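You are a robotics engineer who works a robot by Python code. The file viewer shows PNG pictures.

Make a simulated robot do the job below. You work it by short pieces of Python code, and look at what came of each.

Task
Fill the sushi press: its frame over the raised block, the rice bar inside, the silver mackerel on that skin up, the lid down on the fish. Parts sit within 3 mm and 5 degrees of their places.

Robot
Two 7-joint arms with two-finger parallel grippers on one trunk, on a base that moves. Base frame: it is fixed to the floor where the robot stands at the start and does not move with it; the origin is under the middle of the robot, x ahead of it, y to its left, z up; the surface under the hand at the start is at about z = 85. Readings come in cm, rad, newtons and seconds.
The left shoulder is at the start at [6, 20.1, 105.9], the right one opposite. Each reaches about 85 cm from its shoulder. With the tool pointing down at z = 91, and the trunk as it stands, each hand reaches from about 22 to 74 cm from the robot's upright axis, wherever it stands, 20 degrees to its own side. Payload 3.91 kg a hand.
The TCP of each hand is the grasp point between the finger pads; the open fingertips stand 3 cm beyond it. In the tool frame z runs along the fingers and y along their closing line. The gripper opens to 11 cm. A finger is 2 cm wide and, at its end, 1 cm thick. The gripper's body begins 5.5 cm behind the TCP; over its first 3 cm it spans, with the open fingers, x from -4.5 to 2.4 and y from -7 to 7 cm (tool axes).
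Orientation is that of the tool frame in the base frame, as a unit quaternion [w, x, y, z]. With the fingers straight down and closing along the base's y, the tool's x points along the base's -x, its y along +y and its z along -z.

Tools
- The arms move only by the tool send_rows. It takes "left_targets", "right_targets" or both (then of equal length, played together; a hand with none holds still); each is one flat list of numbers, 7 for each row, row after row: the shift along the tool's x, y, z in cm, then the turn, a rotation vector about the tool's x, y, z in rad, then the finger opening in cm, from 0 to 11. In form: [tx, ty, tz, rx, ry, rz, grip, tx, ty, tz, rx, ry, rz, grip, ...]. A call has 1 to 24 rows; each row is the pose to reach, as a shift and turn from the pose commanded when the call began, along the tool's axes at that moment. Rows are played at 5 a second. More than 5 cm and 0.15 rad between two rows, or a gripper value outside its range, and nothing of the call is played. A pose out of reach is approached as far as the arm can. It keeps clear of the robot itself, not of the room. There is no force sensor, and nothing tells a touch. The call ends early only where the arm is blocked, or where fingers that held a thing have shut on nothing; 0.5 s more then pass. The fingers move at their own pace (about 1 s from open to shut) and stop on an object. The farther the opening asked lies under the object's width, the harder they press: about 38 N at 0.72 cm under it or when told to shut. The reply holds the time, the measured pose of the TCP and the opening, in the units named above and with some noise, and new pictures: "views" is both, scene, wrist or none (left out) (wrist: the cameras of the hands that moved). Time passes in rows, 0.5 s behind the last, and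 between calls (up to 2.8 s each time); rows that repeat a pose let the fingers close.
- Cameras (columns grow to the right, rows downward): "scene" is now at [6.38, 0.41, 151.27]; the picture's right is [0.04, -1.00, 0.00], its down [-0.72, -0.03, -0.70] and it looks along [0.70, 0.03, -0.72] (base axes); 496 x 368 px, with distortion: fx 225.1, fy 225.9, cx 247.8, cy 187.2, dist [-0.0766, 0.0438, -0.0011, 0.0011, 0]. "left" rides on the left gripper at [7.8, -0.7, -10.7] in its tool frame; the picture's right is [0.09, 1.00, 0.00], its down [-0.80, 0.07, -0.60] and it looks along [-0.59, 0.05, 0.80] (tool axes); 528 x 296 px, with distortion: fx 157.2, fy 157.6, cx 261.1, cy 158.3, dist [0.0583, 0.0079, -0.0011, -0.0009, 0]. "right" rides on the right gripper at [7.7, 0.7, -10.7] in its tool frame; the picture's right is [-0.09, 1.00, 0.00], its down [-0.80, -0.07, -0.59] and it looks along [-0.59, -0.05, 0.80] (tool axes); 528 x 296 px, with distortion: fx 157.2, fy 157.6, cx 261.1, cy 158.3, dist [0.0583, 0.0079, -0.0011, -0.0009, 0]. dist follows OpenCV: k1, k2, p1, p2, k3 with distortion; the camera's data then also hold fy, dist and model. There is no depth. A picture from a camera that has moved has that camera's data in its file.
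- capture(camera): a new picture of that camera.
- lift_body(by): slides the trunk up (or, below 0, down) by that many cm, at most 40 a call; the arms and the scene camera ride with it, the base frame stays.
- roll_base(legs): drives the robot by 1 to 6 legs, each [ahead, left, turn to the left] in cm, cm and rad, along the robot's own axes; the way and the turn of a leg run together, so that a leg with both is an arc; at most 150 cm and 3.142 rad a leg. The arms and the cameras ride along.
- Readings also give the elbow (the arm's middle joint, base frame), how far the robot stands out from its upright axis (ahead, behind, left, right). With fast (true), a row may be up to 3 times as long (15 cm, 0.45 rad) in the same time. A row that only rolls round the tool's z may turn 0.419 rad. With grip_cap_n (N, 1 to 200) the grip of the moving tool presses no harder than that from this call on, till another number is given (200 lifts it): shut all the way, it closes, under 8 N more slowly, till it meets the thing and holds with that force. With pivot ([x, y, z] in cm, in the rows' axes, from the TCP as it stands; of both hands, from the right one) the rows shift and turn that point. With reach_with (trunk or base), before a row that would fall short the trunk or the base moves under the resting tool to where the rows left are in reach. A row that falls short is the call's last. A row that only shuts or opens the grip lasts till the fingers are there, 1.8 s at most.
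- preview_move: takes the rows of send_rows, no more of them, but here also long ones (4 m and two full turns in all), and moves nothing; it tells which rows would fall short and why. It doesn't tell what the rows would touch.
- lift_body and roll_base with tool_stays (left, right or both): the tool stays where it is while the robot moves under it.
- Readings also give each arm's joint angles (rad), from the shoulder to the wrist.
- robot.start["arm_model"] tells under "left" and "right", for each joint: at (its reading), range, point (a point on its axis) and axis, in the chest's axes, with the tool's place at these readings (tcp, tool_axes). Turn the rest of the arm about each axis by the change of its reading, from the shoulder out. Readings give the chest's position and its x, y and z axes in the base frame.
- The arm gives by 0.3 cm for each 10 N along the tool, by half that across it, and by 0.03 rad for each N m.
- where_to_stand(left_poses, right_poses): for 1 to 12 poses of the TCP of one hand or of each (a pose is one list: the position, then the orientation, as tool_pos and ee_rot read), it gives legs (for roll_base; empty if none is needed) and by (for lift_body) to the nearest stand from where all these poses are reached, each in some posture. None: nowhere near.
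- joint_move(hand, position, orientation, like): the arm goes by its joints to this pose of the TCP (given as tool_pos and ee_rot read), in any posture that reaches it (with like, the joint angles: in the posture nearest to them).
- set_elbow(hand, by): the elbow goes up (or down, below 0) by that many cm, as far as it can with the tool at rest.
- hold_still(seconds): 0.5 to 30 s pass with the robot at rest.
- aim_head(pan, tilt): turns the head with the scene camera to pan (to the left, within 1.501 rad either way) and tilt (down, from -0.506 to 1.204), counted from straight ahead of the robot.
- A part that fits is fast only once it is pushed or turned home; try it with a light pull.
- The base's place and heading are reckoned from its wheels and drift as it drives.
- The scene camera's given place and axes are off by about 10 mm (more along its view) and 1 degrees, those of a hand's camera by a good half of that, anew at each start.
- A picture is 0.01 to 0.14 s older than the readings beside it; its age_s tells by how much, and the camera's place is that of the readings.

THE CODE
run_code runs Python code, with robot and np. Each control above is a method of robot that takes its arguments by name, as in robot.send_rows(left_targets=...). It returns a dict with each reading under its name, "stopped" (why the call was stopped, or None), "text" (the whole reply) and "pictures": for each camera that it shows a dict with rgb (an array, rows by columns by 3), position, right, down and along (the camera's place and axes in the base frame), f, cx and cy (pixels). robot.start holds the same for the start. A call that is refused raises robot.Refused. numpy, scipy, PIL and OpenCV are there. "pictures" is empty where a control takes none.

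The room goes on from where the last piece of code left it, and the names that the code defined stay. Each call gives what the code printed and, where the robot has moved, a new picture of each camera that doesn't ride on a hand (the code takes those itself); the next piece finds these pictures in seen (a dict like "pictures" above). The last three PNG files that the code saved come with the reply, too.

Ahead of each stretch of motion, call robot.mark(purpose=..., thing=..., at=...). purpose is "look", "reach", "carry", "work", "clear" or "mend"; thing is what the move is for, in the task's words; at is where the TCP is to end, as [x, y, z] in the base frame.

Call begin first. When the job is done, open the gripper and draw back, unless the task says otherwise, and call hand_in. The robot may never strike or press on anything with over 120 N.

Request:
begin()

```text
The code runs in /workdir/runs/start0.
time_s: 0.0
left_tool_pos: [40.85, 17.73, 115.93]
left_ee_rot: [-0.001, 0.0, 1.0, 0.001]
left_finger_gap: 11.0
left_joint angles: [-0.298, 0.185, 0.065, 1.553, -0.339, 1.534, 0.398]
left_elbow: [11.91, 29.96, 137.65]
right_tool_pos: [43.58, -9.83, 111.59]
right_ee_rot: [-0.001, 0.001, 1.0, 0.0]
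right_finger_gap: 10.98
right_joint angles: [-0.026, 0.422, 0.602, 1.538, -0.522, 1.48, 0.719]
right_elbow: [19.81, -30.56, 134.77]
trunk travel left (down, up): [-50.3, 8.7]
robot x, y, heading: [0.35, 0.02, 0.002]
stands out: [48.7, 28.7, 37.1, 38.2]
chest position: [0.23, 0.12, 105.78]
chest axes: [[1.0, 0.0, -0.0016], [0.0, 1.0, -0.0001], [0.0016, 0.0001, 1.0]]
head pan, tilt: [0.044, 0.796]
at 0 s; pictures: scene
```

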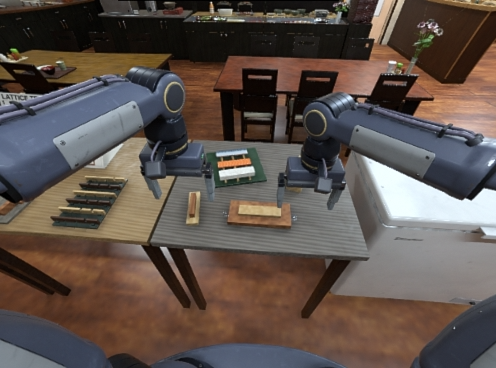

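```python
from PIL import Image
import cv2
print(robot.start.keys())
P={}
for c in ['scene','left','right']:
    r=robot.capture(camera=c)
    p=r['pictures'][c]; P[c]=p
    print(c,{k:v for k,v in p.items() if k!='rgb'})
def save(p,name,box=None,s=3):
    im=Image.fromarray(p['rgb'] if isinstance(p,dict) else p)
    if box: im=im.crop(box)
    im=im.resize((int(im.width*s),int(im.height*s)),Image.BICUBIC)
    im.save(name)
save(P['scene'],'s.png',(160,130,320,250),7)
save(P['left'],'l.png',None,2.5)
save(P['right'],'r.png',None,2.5)
print(robot.start['arm_model'])
```

```text
dict_keys(['stopped', 'text', 'time_s', 'left_tool_pos', 'left_ee_rot', 'left_finger_gap', 'left_joint angles', 'left_elbow', 'right_tool_pos', 'right_ee_rot', 'right_finger_gap', 'right_joint angles', 'right_elbow', 'trunk travel left (down, up)', 'robot x, y, heading', 'stands out', 'chest position', 'chest axes', 'head pan, tilt', 'pictures', 'arm_model'])
scene {'position': array([  6.38,   0.41, 151.27]), 'right': array([ 0.0432, -0.9991,  0.    ]), 'down': array([-0.7152, -0.031 , -0.6982]), 'along': array([ 0.6976,  0.0301, -0.7159]), 'f': 225.1, 'cx': 247.8, 'cy': 187.2, 'fy': 225.9, 'dist': array([-0.0766,  0.0438, -0.0011,  0.0011,  0.    ]), 'model': 'radial', 'age_s': 0.111}
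left {'position': array([ 33.12,  17.21, 126.82]), 'right': array([-0.0886,  0.996 ,  0.0015]), 'down': array([0.8014, 0.0703, 0.5939]), 'along': array([ 0.5915,  0.0538, -0.8045]), 'f': 157.2, 'cx': 261.1, 'cy': 158.3, 'fy': 157.6, 'dist': array([ 0.0583,  0.0079, -0.0011, -0.0009,  0.    ]), 'model': 'radial', 'age_s': 0.108}
right {'position': array([ 35.79,  -8.95, 122.46]), 'right': array([ 8.960e-02,  9.959e-01, -7.000e-04]), 'down': array([ 0.801 , -0.0717,  0.5944]), 'along': array([ 0.5919, -0.0539, -0.8042]), 'f': 157.2, 'cx': 261.1, 'cy': 158.3, 'fy': 157.6, 'dist': array([ 0.0583,  0.0079, -0.0011, -0.0009,  0.    ]), 'model': 'radial', 'age_s': 0.104}
{'left': {'at': [-0.29828, 0.18448, 0.06458, 1.55404, -0.33877, 1.53414, 0.39741], 'range': [[-2.25147, 2.25147], [-1.46608, 2.05949], [-2.56563, 2.56563], [0.03491, 2.6529], [-2.86234, 2.86234], [-2.00713, 2.00713], [-3.00197, 3.00197]], 'point': [[5.85, 14.61, -15.08], [5.83, 20.13, 0.03], [7.59, 23.03, 9.59], [11.7, 29.81, 31.88], [20.9, 25.95, 31.54], [40.45, 17.74, 30.8], [40.47, 17.74, 23.8]], 'axis': [[-0.0015, 0.3428, 0.9394], [0.2945, 0.8979, -0.3272], [-0.1737, -0.2863, -0.9423], [0.3546, 0.8744, -0.3311], [-0.9215, 0.3868, 0.0346], [0.387, 0.9221, 0.0011], [-0.0024, -0.0002, 1.0]], 'slides': [False, False, False, False, False, False, False], 'tcp': [40.5, 17.74, 10.3], 'tool_axes': [[-1.0, 0.0001, -0.0024], [0.0001, 1.0, 0.0002], [0.0024, 0.0002, -1.0]]}, 'right': {'at': [-0.02653, 0.42324, 0.60127, 1.53833, -0.52185, 1.48004, 0.71977], 'range': [[-2.25147, 2.25147], [-1.46608, 2.05949], [-2.56563, 2.56563], [0.03491, 2.6529], [-2.86234, 2.86234], [-2.00713, 2.00713], [-3.00197, 3.00197]], 'point': [[5.85, -14.63, -15.09], [5.83, -20.15, 0.03], [9.98, -23.22, 8.76], [19.66, -30.38, 29.13], [27.14, -23.83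, 28.25], [43.05, -9.92, 26.38], [43.07, -9.91, 19.38]], 'axis': [[0.0015, 0.343, -0.9393], [-0.027, 0.939, 0.3428], [0.4091, -0.3025, 0.8609], [-0.5382, 0.6818, 0.4954], [0.7497, 0.6559, -0.0881], [-0.6585, 0.7526, -0.0013], [0.0028, 0.0007, -1.0]], 'slides': [False, False, False, False, False, False, False], 'tcp': [43.1, -9.9, 5.88], 'tool_axes': [[-1.0, 0.001, -0.0028], [0.001, 1.0, 0.0007], [0.0028, 0.0007, -1.0]]}}
at 0 s; pictures: s.png, l.png, r.png
```

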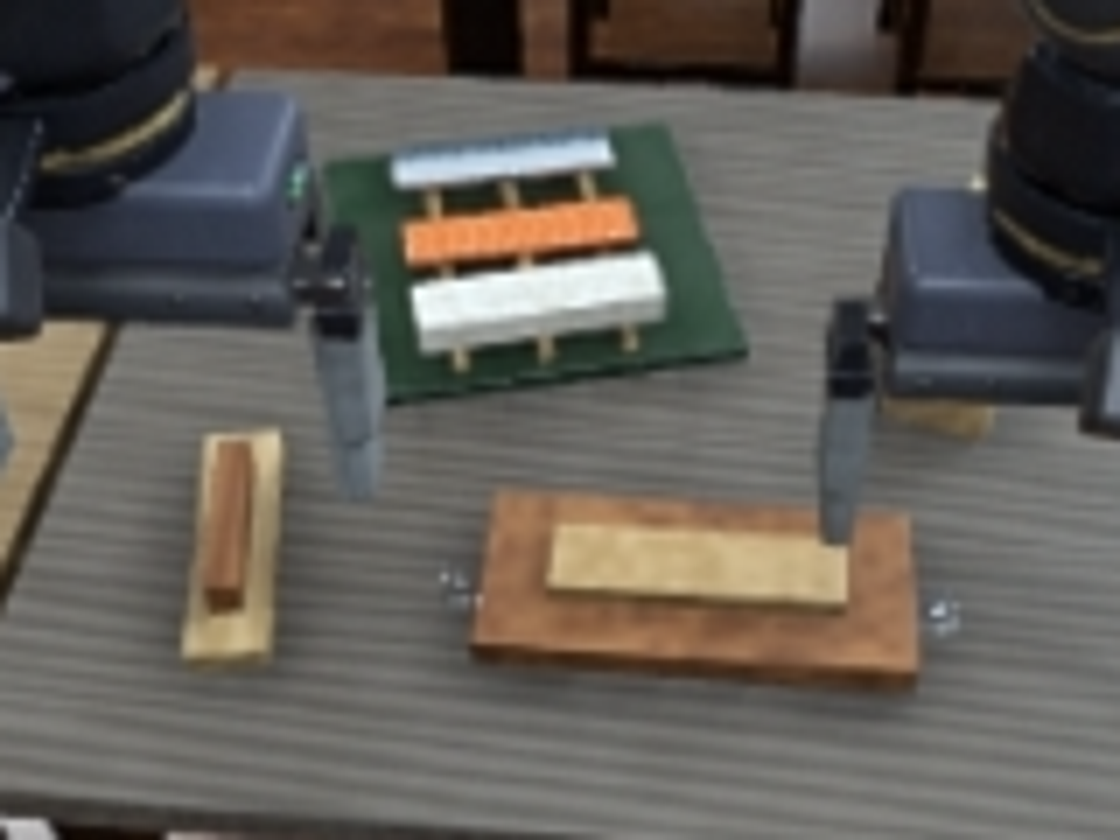

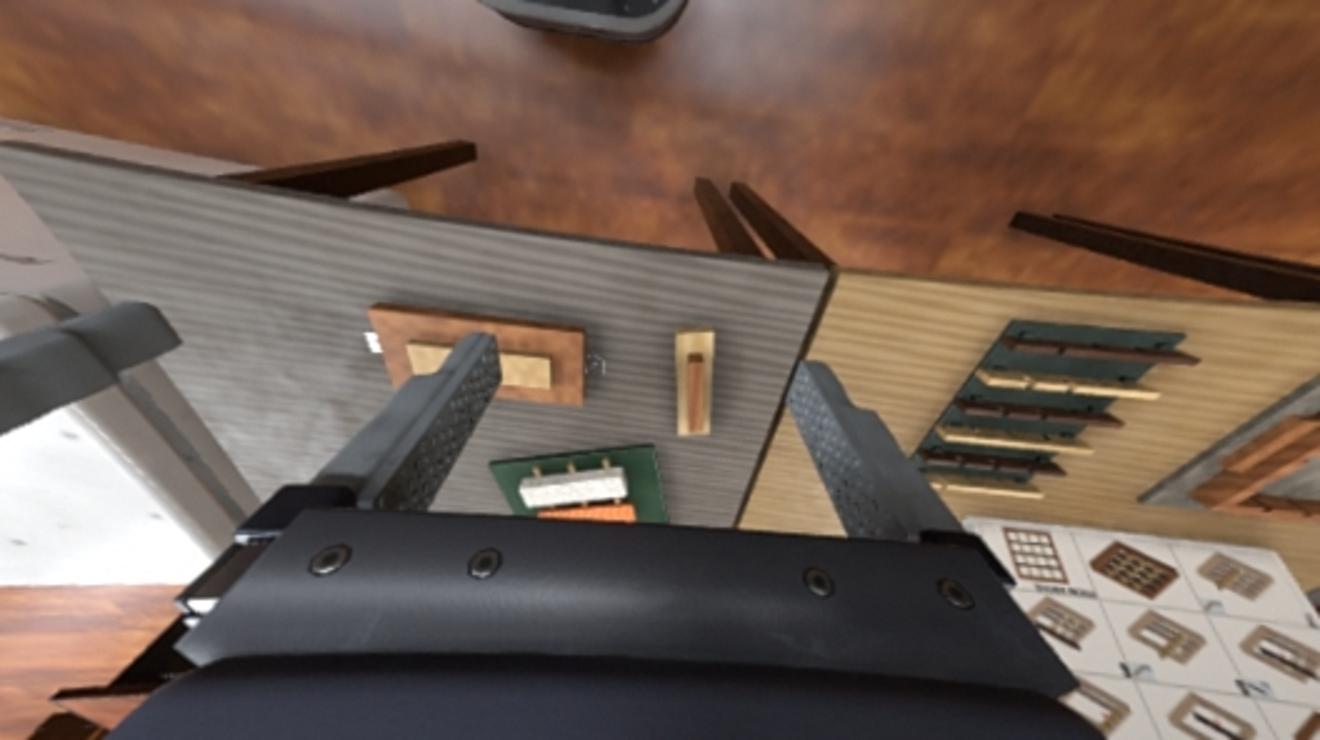

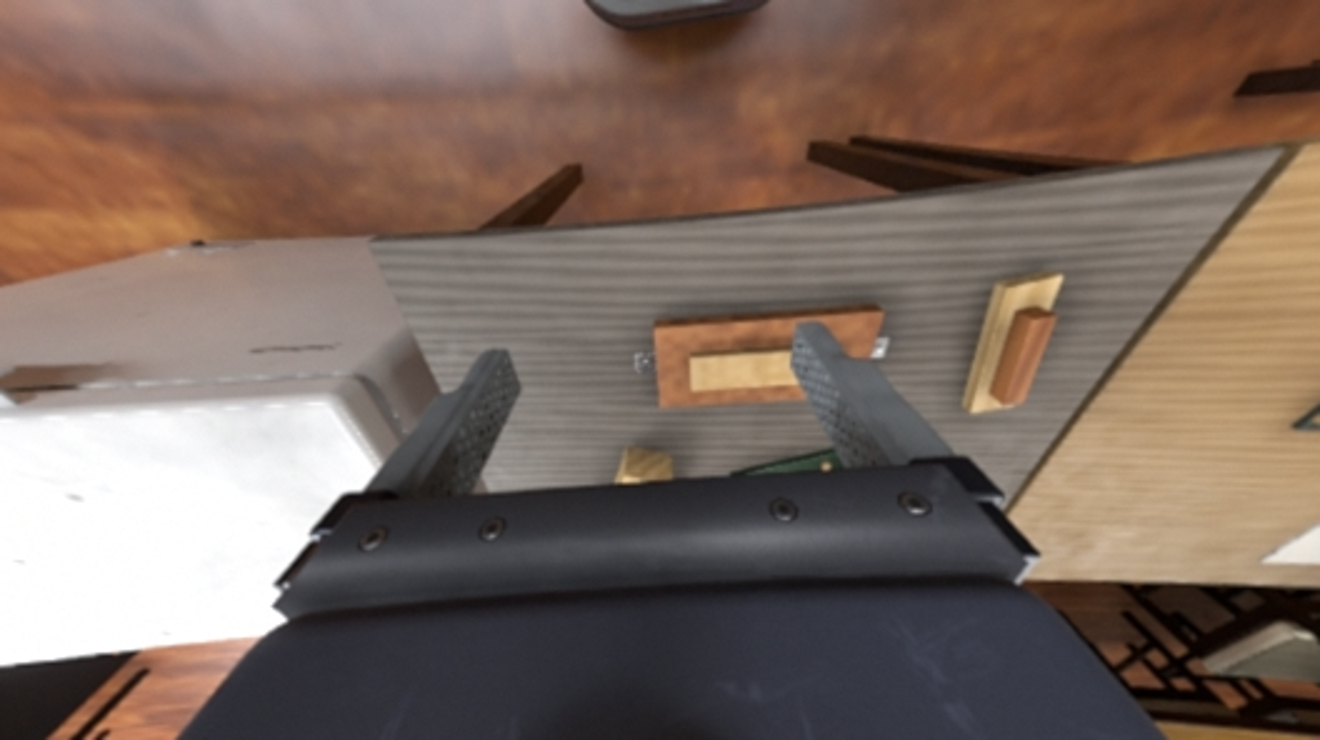

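```python
from scipy.spatial.transform import Rotation as Rot
np.set_printoptions(precision=3,suppress=True,linewidth=160)
def Kof(p): return np.array([[p['f'],0,p['cx']],[0,p['fy'],p['cy']],[0,0,1.]])
def Rof(p):
    R=np.array([p['right'],p['down'],p['along']],float).T
    U,_,V=np.linalg.svd(R); return U@V
def ray(p,uv):
    n=cv2.undistortPoints(np.array(uv,float).reshape(-1,1,2),Kof(p),np.array(p['dist'])).reshape(-1,2)
    d=np.c_[n,np.ones(len(n))]@Rof(p).T
    return d/np.linalg.norm(d,axis=1)[:,None]
def onz(p,uv,z):
    d=ray(p,uv); o=np.array(p['position'])
    return o+d*((z-o[2])/d[:,2])[:,None]
def proj(p,X):
    X=(np.array(X,float).reshape(-1,3)-p['position'])@Rof(p)
    return cv2.projectPoints(X,np.zeros(3),np.zeros(3),Kof(p),np.array(p['dist']))[0].reshape(-1,2)
def tri(obs):
    A=np.zeros((3,3));b=np.zeros(3)
    for p,uv in obs:
        d=ray(p,uv)[0];M=np.eye(3)-np.outer(d,d);A+=M;b+=M@p['position']
    X=np.linalg.solve(A,b)
    return X,[ (proj(p,X)[0]-uv).round(1) for p,uv in obs]
def sc(u,v,box=(160,130),s=7): return np.array([(u+.5)/s+box[0]-.5,(v+.5)/s+box[1]-.5])
def hc(u,v): return sc(u,v,(0,0),2.5)
S,L,Rr=P['scene'],P['left'],P['right']
print('block near right',tri([(S,sc(847,604)),(Rr,hc(690,358)),(L,hc(407,345))]))
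print('block far right',tri([(S,sc(848,540)),(Rr,hc(692,391))]))
print('block near left',tri([(S,sc(546,588)),(L,hc(550,358))]))
print('block far left',tri([(S,sc(553,523)),(L,hc(550,388))]))
print('base near right',tri([(S,sc(917,672)),(Rr,hc(655,326)),(L,hc(370,308))]))
print('base near left',tri([(S,sc(470,645)),(Rr,hc(884,311)),(L,hc(585,332))]))
print('base far left',tri([(S,sc(497,489)),(L,hc(583,404))]))
print('mat near right',tri([(S,sc(748,351)),(Rr,hc(730,474)),(L,hc(489,463))]))
print('lid near left',tri([(S,sc(182,655)),(Rr,hc(1064,275)),(L,hc(714,333))]))
print('lid far right',tri([(S,sc(281,428)),(Rr,hc(972,413)),(L,hc(678,435))]))
print('rice',onz(S,[sc(412,287),sc(655,251),sc(666,292),sc(420,325)],89))
print('mack',onz(S,[sc(392,155),sc(608,131),sc(614,160),sc(396,187)],88))
print('frame',onz(Rr,[hc(627,447),hc(672,456)],85),onz(S,[sc(885,420),sc(985,438)],85))
save(P['scene'],'s.png',(260,120,380,240),8)
save(P['right'],'r.png',(230,90,440,210),6)
save(P['left'],'l.png',(130,110,300,220),7)
```

```text
block near right (array([56.726, -8.103, 87.102]), [array([-3.1, -3.4]), array([-4. , -1.3]), array([-0.5, -2.9])])
block far right (array([54.439, -7.899, 94.88 ]), [array([-1.3, -3.4]), array([-2.4, -5.1])])
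block near left (array([60.14 ,  6.46 , 82.231]), [array([ 0.6, -1.6]), array([ 0.8, -1.9])])
block far left (array([64.076,  6.369, 83.258]), [array([ 0.5, -1.8]), array([ 0.7, -2.1])])
base near right (array([ 53.638, -11.605,  85.435]), [array([-3.3, -3. ]), array([-4.6, -1.2]), array([-0.1, -2.5])])
base near left (array([53.847, 10.962, 86.183]), [array([-2.7, -3.1]), array([-3.4, -1.2]), array([-1.3, -2.5])])
base far left (array([68.775, 10.201, 80.424]), [array([ 0.4, -1.4]), array([ 0.5, -1.6])])
mat near right (array([76.066, -3.146, 86.011]), [array([-3.1, -2.4]), array([-2.5, -0.5]), array([-1.5, -2.2])])
lid near left (array([52.418, 25.414, 86.208]), [array([-2.3, -2.9]), array([-3.1,  0.1]), array([-1.5, -3.3])])
lid far right (array([66.761, 22.878, 87.709]), [array([-2.3, -2.3]), array([-1.3,  0.2]), array([-1.9, -2.8])])
rice [[76.169 15.69  89.   ]
 [80.074  1.313 89.   ]
 [76.365  0.562 89.   ]
 [72.892 14.777 89.   ]]
mack [[90.346 19.059 88.   ]
 [93.593  4.831 88.   ]
 [90.394  4.281 88.   ]
 [86.947 18.3   88.   ]]
frame [[ 71.214 -15.645  85.   ]
 [ 73.379  -9.884  85.   ]] [[ 70.28  -12.42   85.   ]
 [ 69.087 -18.104  85.   ]]
at 0 s; pictures: s.png, r.png, l.png
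```

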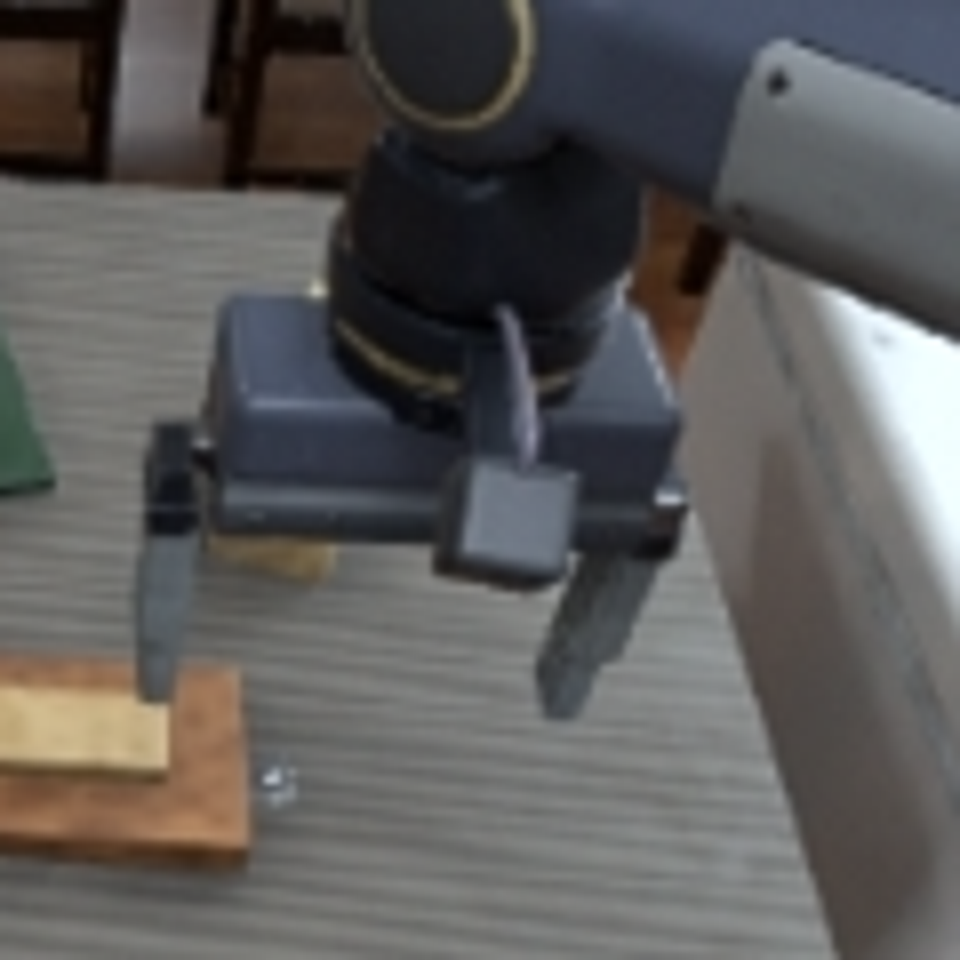

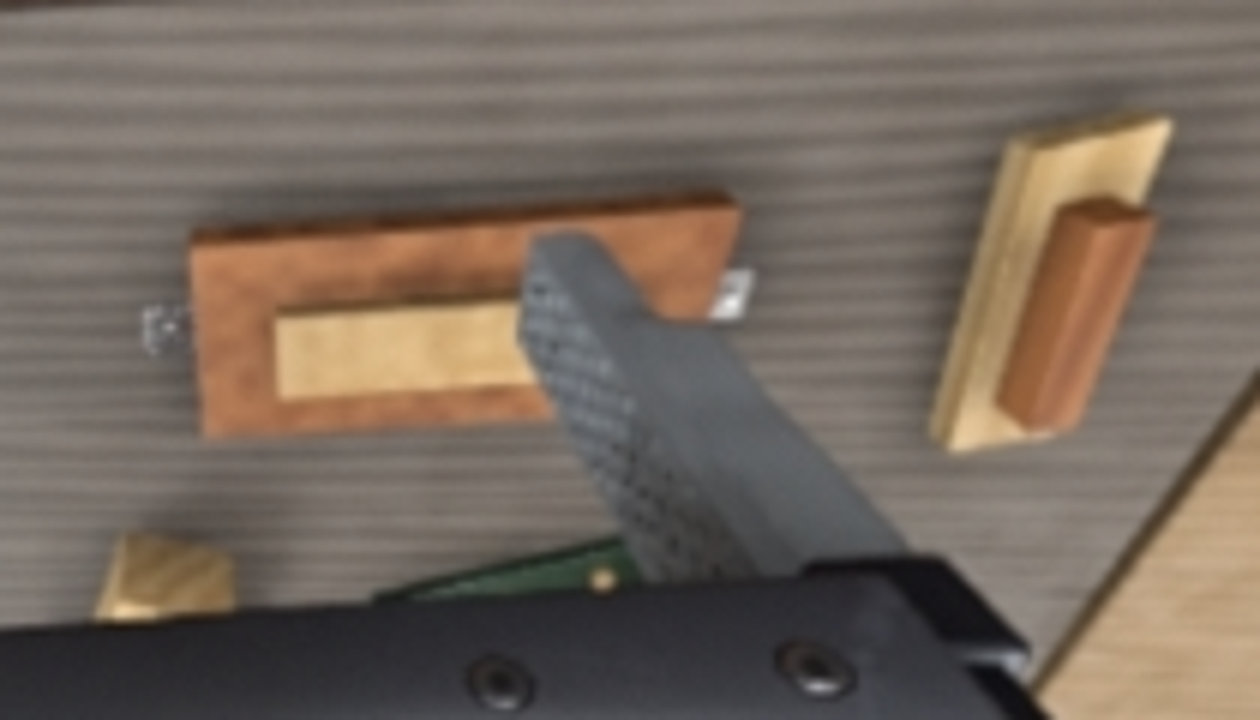

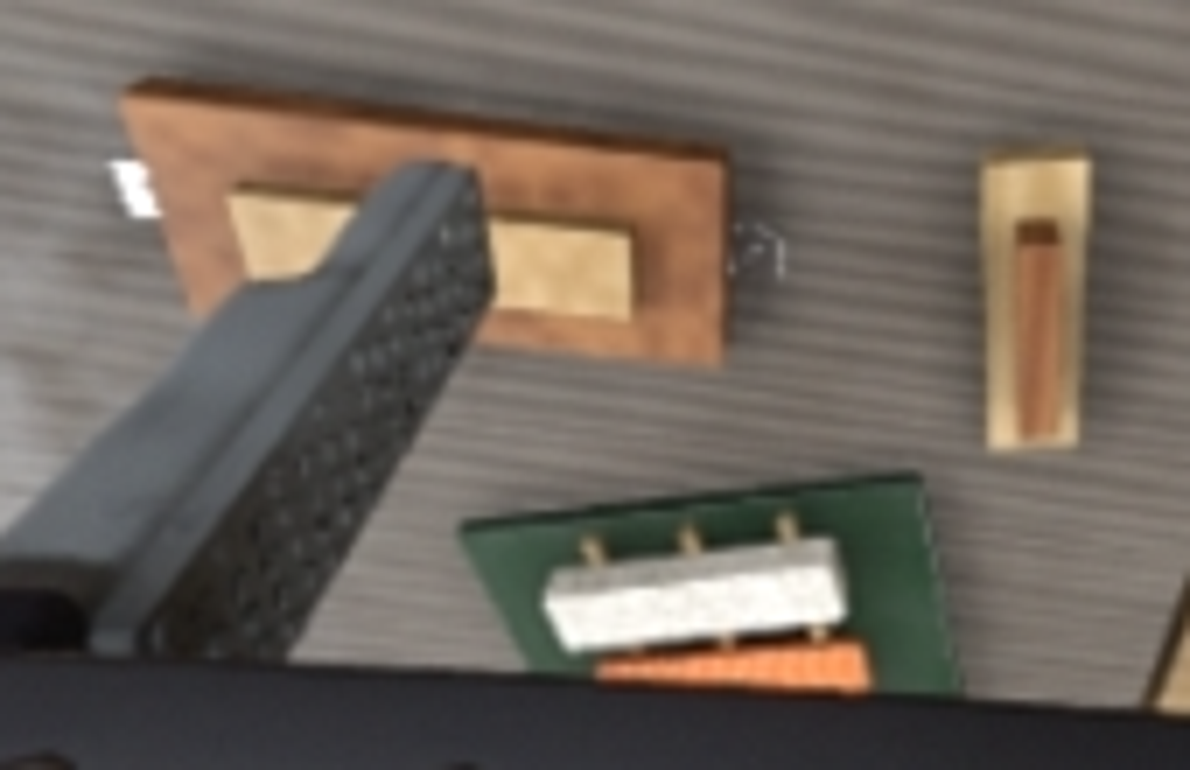

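```python
print('table edge',onz(S,[(152,243),(368,257),(178,140),(340,145)],85))
print(onz(Rr,[hc(372,238),hc(1290,147)],85))
print('legs',onz(S,[(203,308),(305,317),(187,306)],0), onz(Rr,[hc(575,172),hc(812,150)],0))
for z in (10,20,30,40): print('base front',z,onz(Rr,[hc(620,28),hc(700,20),hc(750,10)],z), onz(L,[hc(640,40)],z))
def quat(yaw):
    R=Rot.from_euler('z',yaw,degrees=True)*Rot.from_matrix(np.diag([-1,1,-1.]))
    q=R.as_quat(); return [q[3],q[0],q[1],q[2]]
rp=[[79,-14,92]+quat(0),[59,-.5,93]+quat(90),[59,-.5,105]+quat(90),[76,8,91]+quat(104),[90,11.6,90]+quat(104),[90,11.6,102]+quat(104)]
lp=[[60,24,91]+quat(6),[59,-.5,95]+quat(-90),[76,8,91]+quat(-76),[90,11.6,90]+quat(-76),[90,11.6,102]+quat(-76)]
print(robot.where_to_stand(right_poses=rp)['text'])
print(robot.where_to_stand(left_poses=lp)['text'])
print(robot.where_to_stand(left_poses=lp,right_poses=rp[:3])['text'])
save(P['scene'],'s.png',None,2.5)
```

```text
table edge [[ 43.444  34.268  85.   ]
 [ 41.363 -36.743  85.   ]
 [103.686  41.182  85.   ]
 [102.922 -42.52   85.   ]]
[[ 43.819 -34.727  85.   ]
 [ 45.234  36.53   85.   ]]
legs [[ 47.308  30.302   0.   ]
 [ 44.877 -32.863   0.   ]
 [ 47.909  40.615   0.   ]] [[ 49.657 -31.41    0.   ]
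 [ 50.758  30.899   0.   ]]
base front 10 [[ 25.161 -14.88   10.   ]
 [ 25.537   1.384  10.   ]
 [ 25.23   11.293  10.   ]] [[24.607 13.771 10.   ]]
base front 20 [[ 26.106 -14.353  20.   ]
 [ 26.449   0.465  20.   ]
 [ 26.169   9.493  20.   ]] [[25.336 14.066 20.   ]]
base front 30 [[ 27.051 -13.825  30.   ]
 [ 27.36   -0.454  30.   ]
 [ 27.108   7.693  30.   ]] [[26.064 14.36  30.   ]]
base front 40 [[ 27.997 -13.298  40.   ]
 [ 28.272  -1.373  40.   ]
 [ 28.047   5.893  40.   ]] [[26.793 14.654 40.   ]]
legs: [[22.5, 0.0, 0.0], [0.0, 0.0, 1.571]]
by: -10.0
legs: [[30.0, 0.0, 0.0], [0.0, 0.0, -0.524]]
by: -20.0
legs: [[30.0, 0.0, 0.0], [0.0, 0.0, -0.262]]
by: -20.0
at 0 s; pictures: scene, s.png
```

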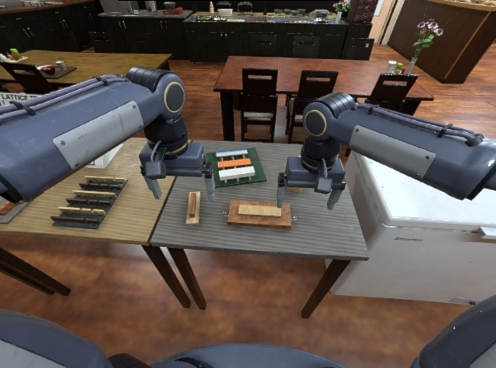

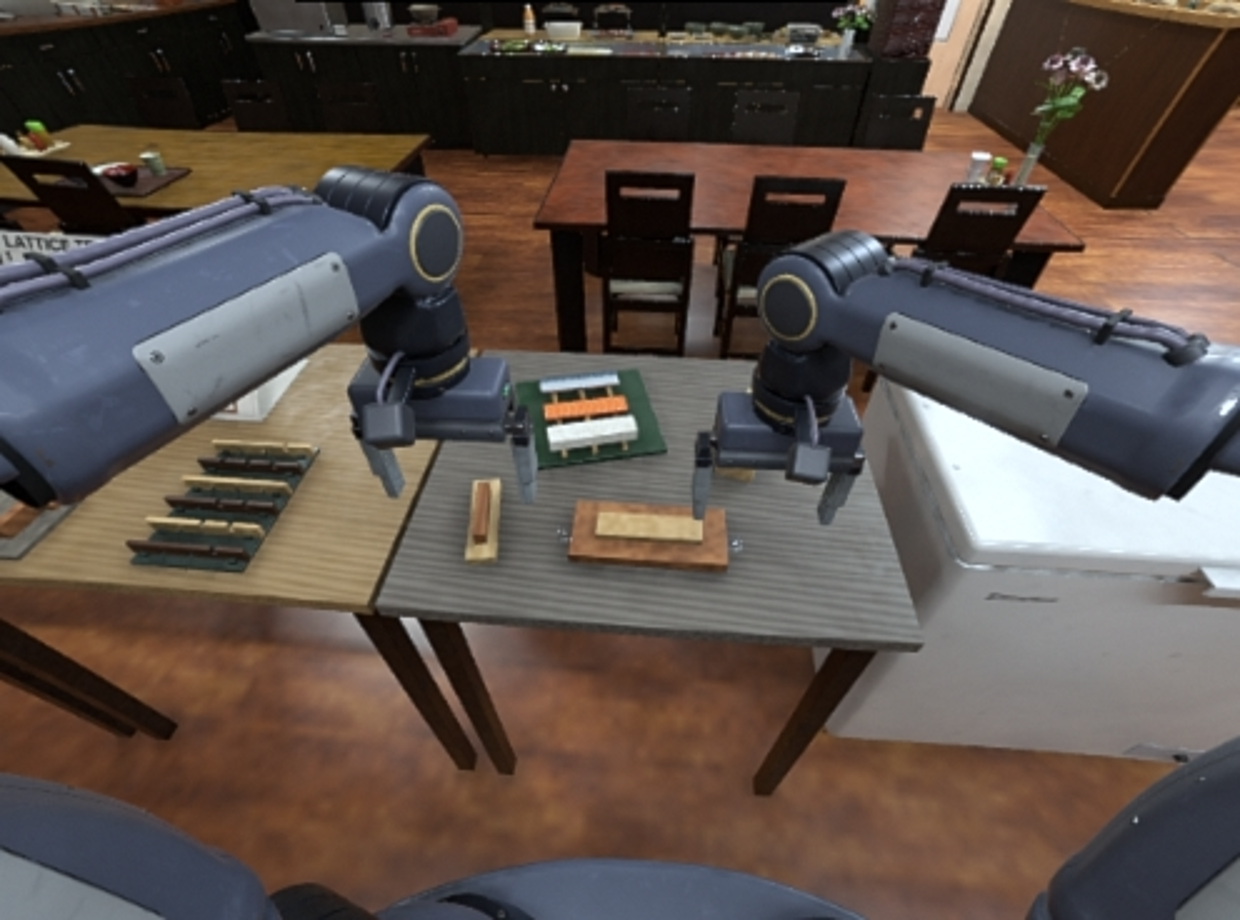

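```python
from scipy.optimize import least_squares
AM=robot.start['arm_model']
def fk(h,q):
    m=AM[h];R=np.eye(3);t=np.zeros(3);pts=[]
    for i in range(7):
        p=np.array(m['point'][i]);a=np.array(m['axis'][i]);a=a/np.linalg.norm(a)
        pts.append(R@p+t)
        Ri=Rot.from_rotvec(a*(q[i]-m['at'][i])).as_matrix()
        t=t+R@(p-Ri@p);R=R@Ri
    return R@np.array(m['tcp'])+t,R@np.array(m['tool_axes']).T,pts
def Ry(yaw): return (Rot.from_euler('z',yaw,degrees=True)).as_matrix()@np.diag([-1,1,-1.])
def ik(h,pos,R,chest,q0=None):
    m=AM[h];q0=np.array(m['at'] if q0 is None else q0);rg=np.array(m['range'])
    def f(q):
        p,Rq,_=fk(h,q)
        return np.r_[p+chest-pos,30*Rot.from_matrix(Rq@R.T).as_rotvec(),0.05*(q-q0)]
    s=least_squares(f,np.clip(q0,rg[:,0]+1e-3,rg[:,1]-1e-3),bounds=(rg[:,0],rg[:,1]))
    return s.x,np.linalg.norm(s.fun[:6]),fk(h,s.x)[2][3]+chest
for bx in (21,23,25):
  for dz in (0,):
    ch=np.array([bx,0,105.8+dz]);print(bx,dz)
    for h,pos,yaw in [('left',[90,11.6,90],-76),('left',[90,11.6,99],-76),('left',[76,8,91],-76),('left',[59,-.5,95],-90),('left',[60,24,91],6),('right',[79,-14,91],-10),('right',[59,-.5,92],90)]:
        q,e,el=ik(h,np.array(pos),Ry(yaw),ch);print('  ',h,pos,yaw,q.round(2),round(e,2),el.round(0))
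```

```text
21 0
   left [90, 11.6, 90] -76 [-0.13  1.38  0.13  0.37 -0.48  1.47 -1.11] 0.0 [ 60.  18. 114.]
   left [90, 11.6, 99] -76 [-0.2   1.4   0.04  0.03 -0.39  1.76 -1.19] 0.17 [ 59.  16. 113.]
   left [76, 8, 91] -76 [-0.11  0.93  0.27  1.34 -0.63  1.09 -0.69] 0.0 [ 54.  24. 126.]
   left [59, -0.5, 95] -90 [-0.31  0.69  0.4   1.84 -0.64  0.99 -0.46] 0.0 [ 47.  23. 133.]
   left [60, 24, 91] 6 [-0.03  0.42 -0.1   2.05 -0.48  0.72  0.42] 0.0 [ 40.  30. 135.]
   right [79, -14, 91] -10 [ 0.07  0.95  0.39  1.24 -0.73  1.17  0.71] 0.0 [ 54. -29. 124.]
   right [59, -0.5, 92] 90 [-0.01  0.86  0.76  1.88 -0.97  1.1  -0.24] 0.0 [ 52. -27. 127.]
23 0
   left [90, 11.6, 90] -76 [-0.1   1.26  0.18  0.62 -0.53  1.37 -1.03] 0.0 [ 61.  21. 117.]
   left [90, 11.6, 99] -76 [-0.17  1.19  0.16  0.46 -0.49  1.58 -1.07] 0.0 [ 60.  19. 119.]
   left [76, 8, 91] -76 [-0.1   0.89  0.28  1.43 -0.64  1.05 -0.65] 0.0 [ 55.  25. 127.]
   left [59, -0.5, 95] -90 [-0.33  0.66  0.41  1.9  -0.64  0.97 -0.42] 0.0 [ 49.  23. 133.]
   left [60, 24, 91] 6 [-0.04  0.38 -0.11  2.12 -0.5   0.69  0.43] 0.0 [ 41.  30. 136.]
   right [79, -14, 91] -10 [ 0.08  0.9   0.39  1.35 -0.73  1.13  0.75] 0.0 [ 55. -29. 125.]
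   right [59, -0.5, 92] 90 [-0.02  0.84  0.77  1.95 -0.98  1.08 -0.19] 0.0 [ 54. -28. 127.]
25 0
   left [90, 11.6, 90] -76 [-0.08  1.18  0.21  0.79 -0.56  1.29 -0.97] 0.0 [ 62.  22. 119.]
   left [90, 11.6, 99] -76 [-0.15  1.09  0.2   0.68 -0.52  1.49 -1.01] 0.0 [ 60.  21. 122.]
   left [76, 8, 91] -76 [-0.1   0.84  0.28  1.52 -0.65  1.02 -0.61] 0.0 [ 56.  25. 128.]
   left [59, -0.5, 95] -90 [-0.34  0.64  0.42  1.96 -0.64  0.95 -0.38] 0.0 [ 50.  23. 134.]
   left [60, 24, 91] 6 [-0.05  0.33 -0.12  2.19 -0.51  0.67  0.45] 0.0 [ 42.  31. 136.]
   right [79, -14, 91] -10 [ 0.09  0.86  0.39  1.44 -0.74  1.09  0.78] 0.0 [ 56. -30. 126.]
   right [59, -0.5, 92] 90 [-0.03  0.82  0.79  2.01 -0.98  1.06 -0.13] 0.0 [ 55. -27. 128.]
at 0 s; pictures: none, as the robot has not moved
```

```python
import pickle
SN={}
def q2R(q): return Rot.from_quat([q[1],q[2],q[3],q[0]])
def snap(name,cam,n=6):
    rs=[robot.capture(camera=cam) for _ in range(n)]
    ps=[r['pictures'][cam] for r in rs]
    p=dict(ps[0]);p['avg']=np.mean([x['rgb'].astype(np.float32) for x in ps],0);p['rgb']=p['avg'].round().astype(np.uint8)
    for k in ('position','right','down','along'): p[k]=np.mean([x[k] for x in ps],0)
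    p['cam']=cam;p['sd']=np.std([x['position'] for x in ps],0)
    p['read']={k:v for k,v in rs[-1].items() if k!='pictures'}
    SN[name]=p;return p
for c in ('scene','left','right'):
    p=snap(c[0]+'0',c);print(p['position'],p['sd'],np.abs(p['avg']-P[c]['rgb']).mean())
print(p['read'])
robot.mark(purpose='reach',thing='frame of the sushi press',at=[67.6,-9.8,111.6])
r=robot.roll_base(legs=[[24,0,0]]);print(r['text'])
r=robot.aim_head(pan=0.04,tilt=0.96);print(r['text'])
last=r
for c in ('scene','left','right'): snap(c[0]+'1',c)
save(SN['s1'],'s.png',(130,110,370,290),5)
save(SN['l1'],'l.png',None,2.5)
save(SN['r1'],'r.png',None,2.5)
```

```text
[  6.38   0.41 151.27] [0. 0. 0.] 0.65592587
[ 33.12  17.21 126.82] [0. 0. 0.] 3.5917525
[ 35.79  -8.95 122.46] [0. 0. 0.] 6.6913657
{'stopped': None, 'text': 'taken', 'taken': ''}
time_s: 2.1
left_tool_pos: [65.04, 17.76, 115.94]
left_ee_rot: [-0.002, 0.001, 1.0, 0.001]
left_finger_gap: 11.0
left_joint angles: [-0.298, 0.187, 0.065, 1.552, -0.339, 1.536, 0.396]
left_elbow: [36.33, 29.66, 137.74]
right_tool_pos: [67.57, -9.92, 111.67]
right_ee_rot: [-0.002, 0.001, 1.0, 0.0]
right_finger_gap: 10.98
right_joint angles: [-0.026, 0.424, 0.6, 1.538, -0.522, 1.482, 0.719]
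right_elbow: [43.82, -30.2, 134.99]
trunk travel left (down, up): [-50.3, 8.7]
robot x, y, heading: [23.84, 0.01, -0.002]
stands out: [48.8, 28.7, 37.1, 38.2]
chest position: [24.15, 0.0, 105.83]
chest axes: [[1.0, -0.0014, -0.002], [0.0014, 1.0, -0.0001], [0.002, 0.0001, 1.0]]
head pan, tilt: [0.044, 0.796]
time_s: 3.2
left_tool_pos: [64.86, 17.67, 116.04]
left_ee_rot: [-0.001, 0.001, 1.0, 0.001]
left_finger_gap: 11.0
left_joint angles: [-0.298, 0.185, 0.065, 1.553, -0.339, 1.536, 0.396]
left_elbow: [36.33, 29.66, 137.74]
right_tool_pos: [67.51, -9.88, 111.61]
right_ee_rot: [-0.002, 0.001, 1.0, 0.0]
right_finger_gap: 10.98
right_joint angles: [-0.026, 0.424, 0.6, 1.538, -0.522, 1.482, 0.719]
right_elbow: [43.82, -30.2, 134.99]
trunk travel left (down, up): [-50.3, 8.7]
robot x, y, heading: [23.82, 0.01, -0.002]
stands out: [48.8, 28.7, 37.1, 38.2]
chest position: [24.27, 0.03, 105.85]
chest axes: [[1.0, -0.0014, -0.0016], [0.0014, 1.0, -0.0001], [0.0016, 0.0001, 1.0]]
head pan, tilt: [0.038, 0.96]
at 3 s; pictures: scene, s.png, l.png, r.png
```

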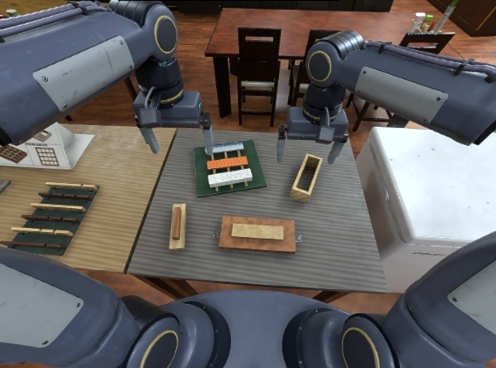

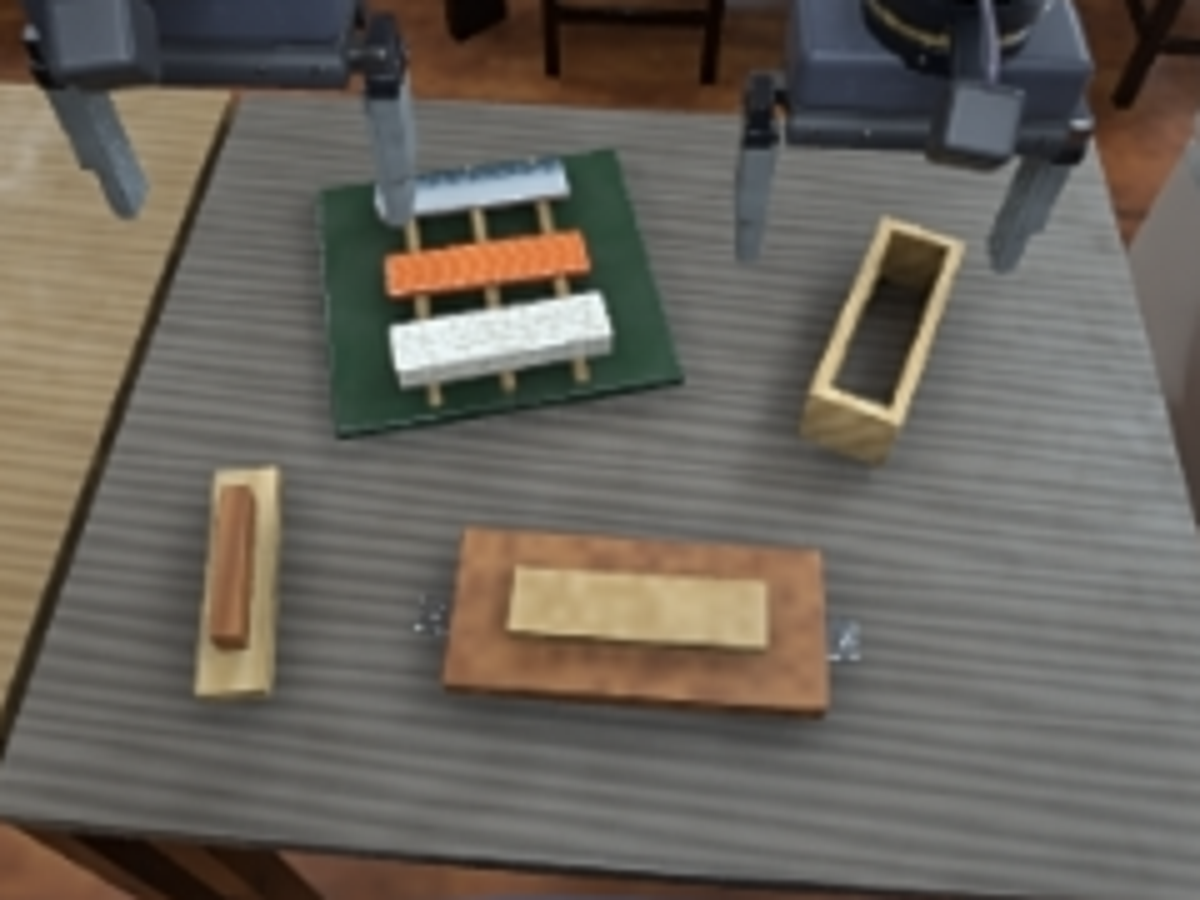

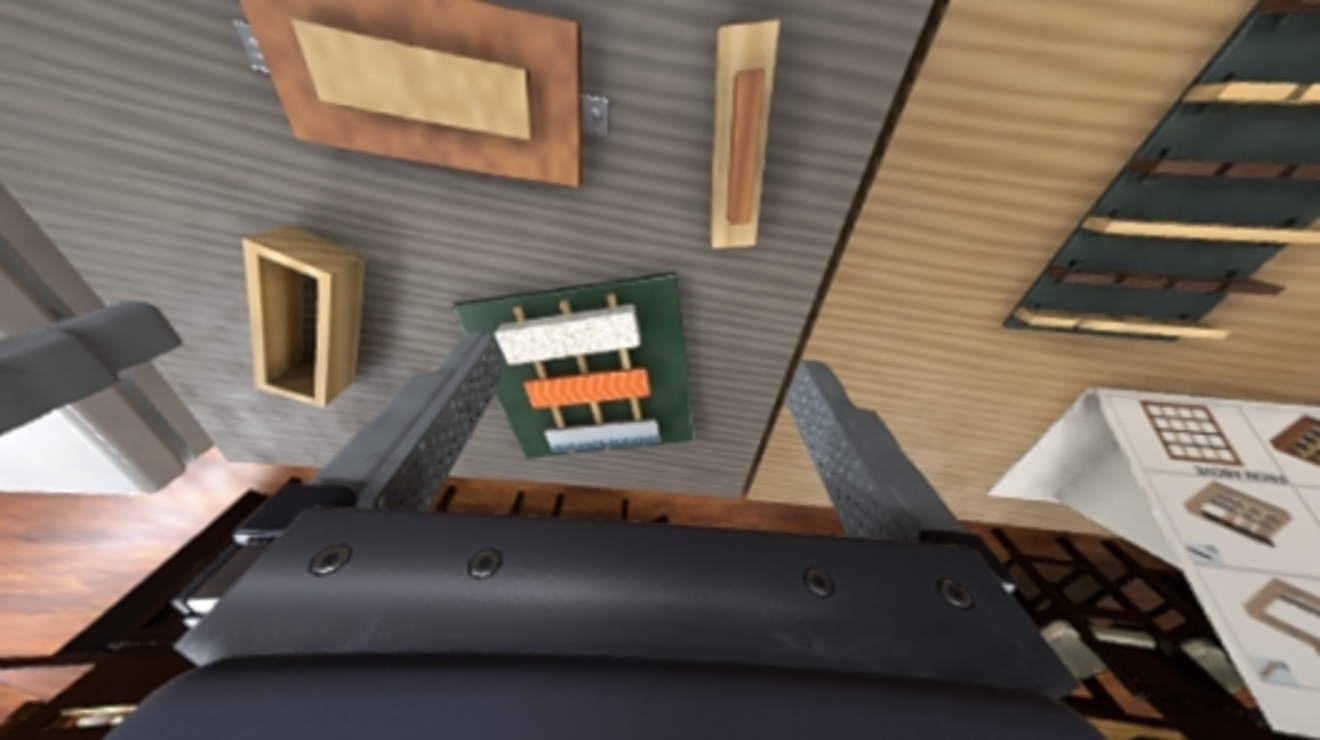

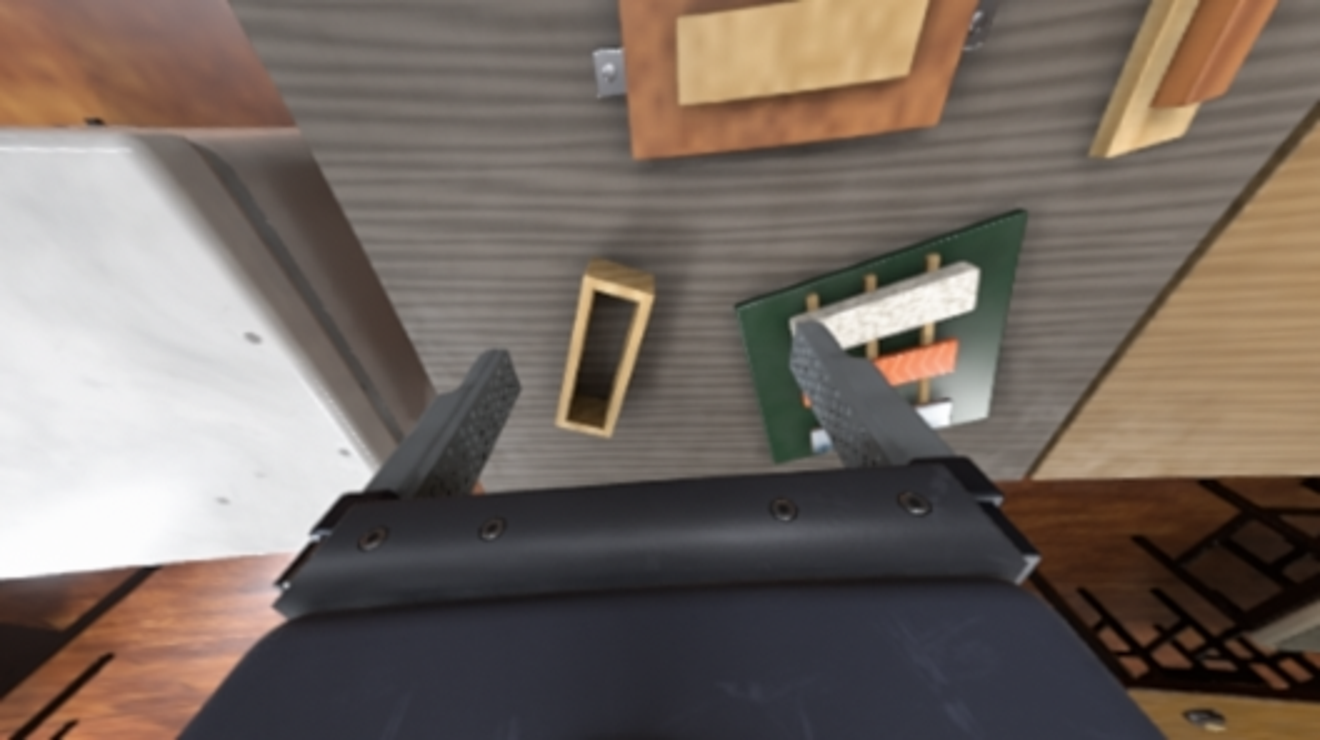

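```python
save(SN['s1'],'s.png',(160,130,330,260),8)
save(SN['l1'],'l.png',(85,0,325,190),6)
save(SN['r1'],'r.png',(215,0,525,190),5)
```

```text
at 3 s; pictures: s.png, l.png, r.png
```

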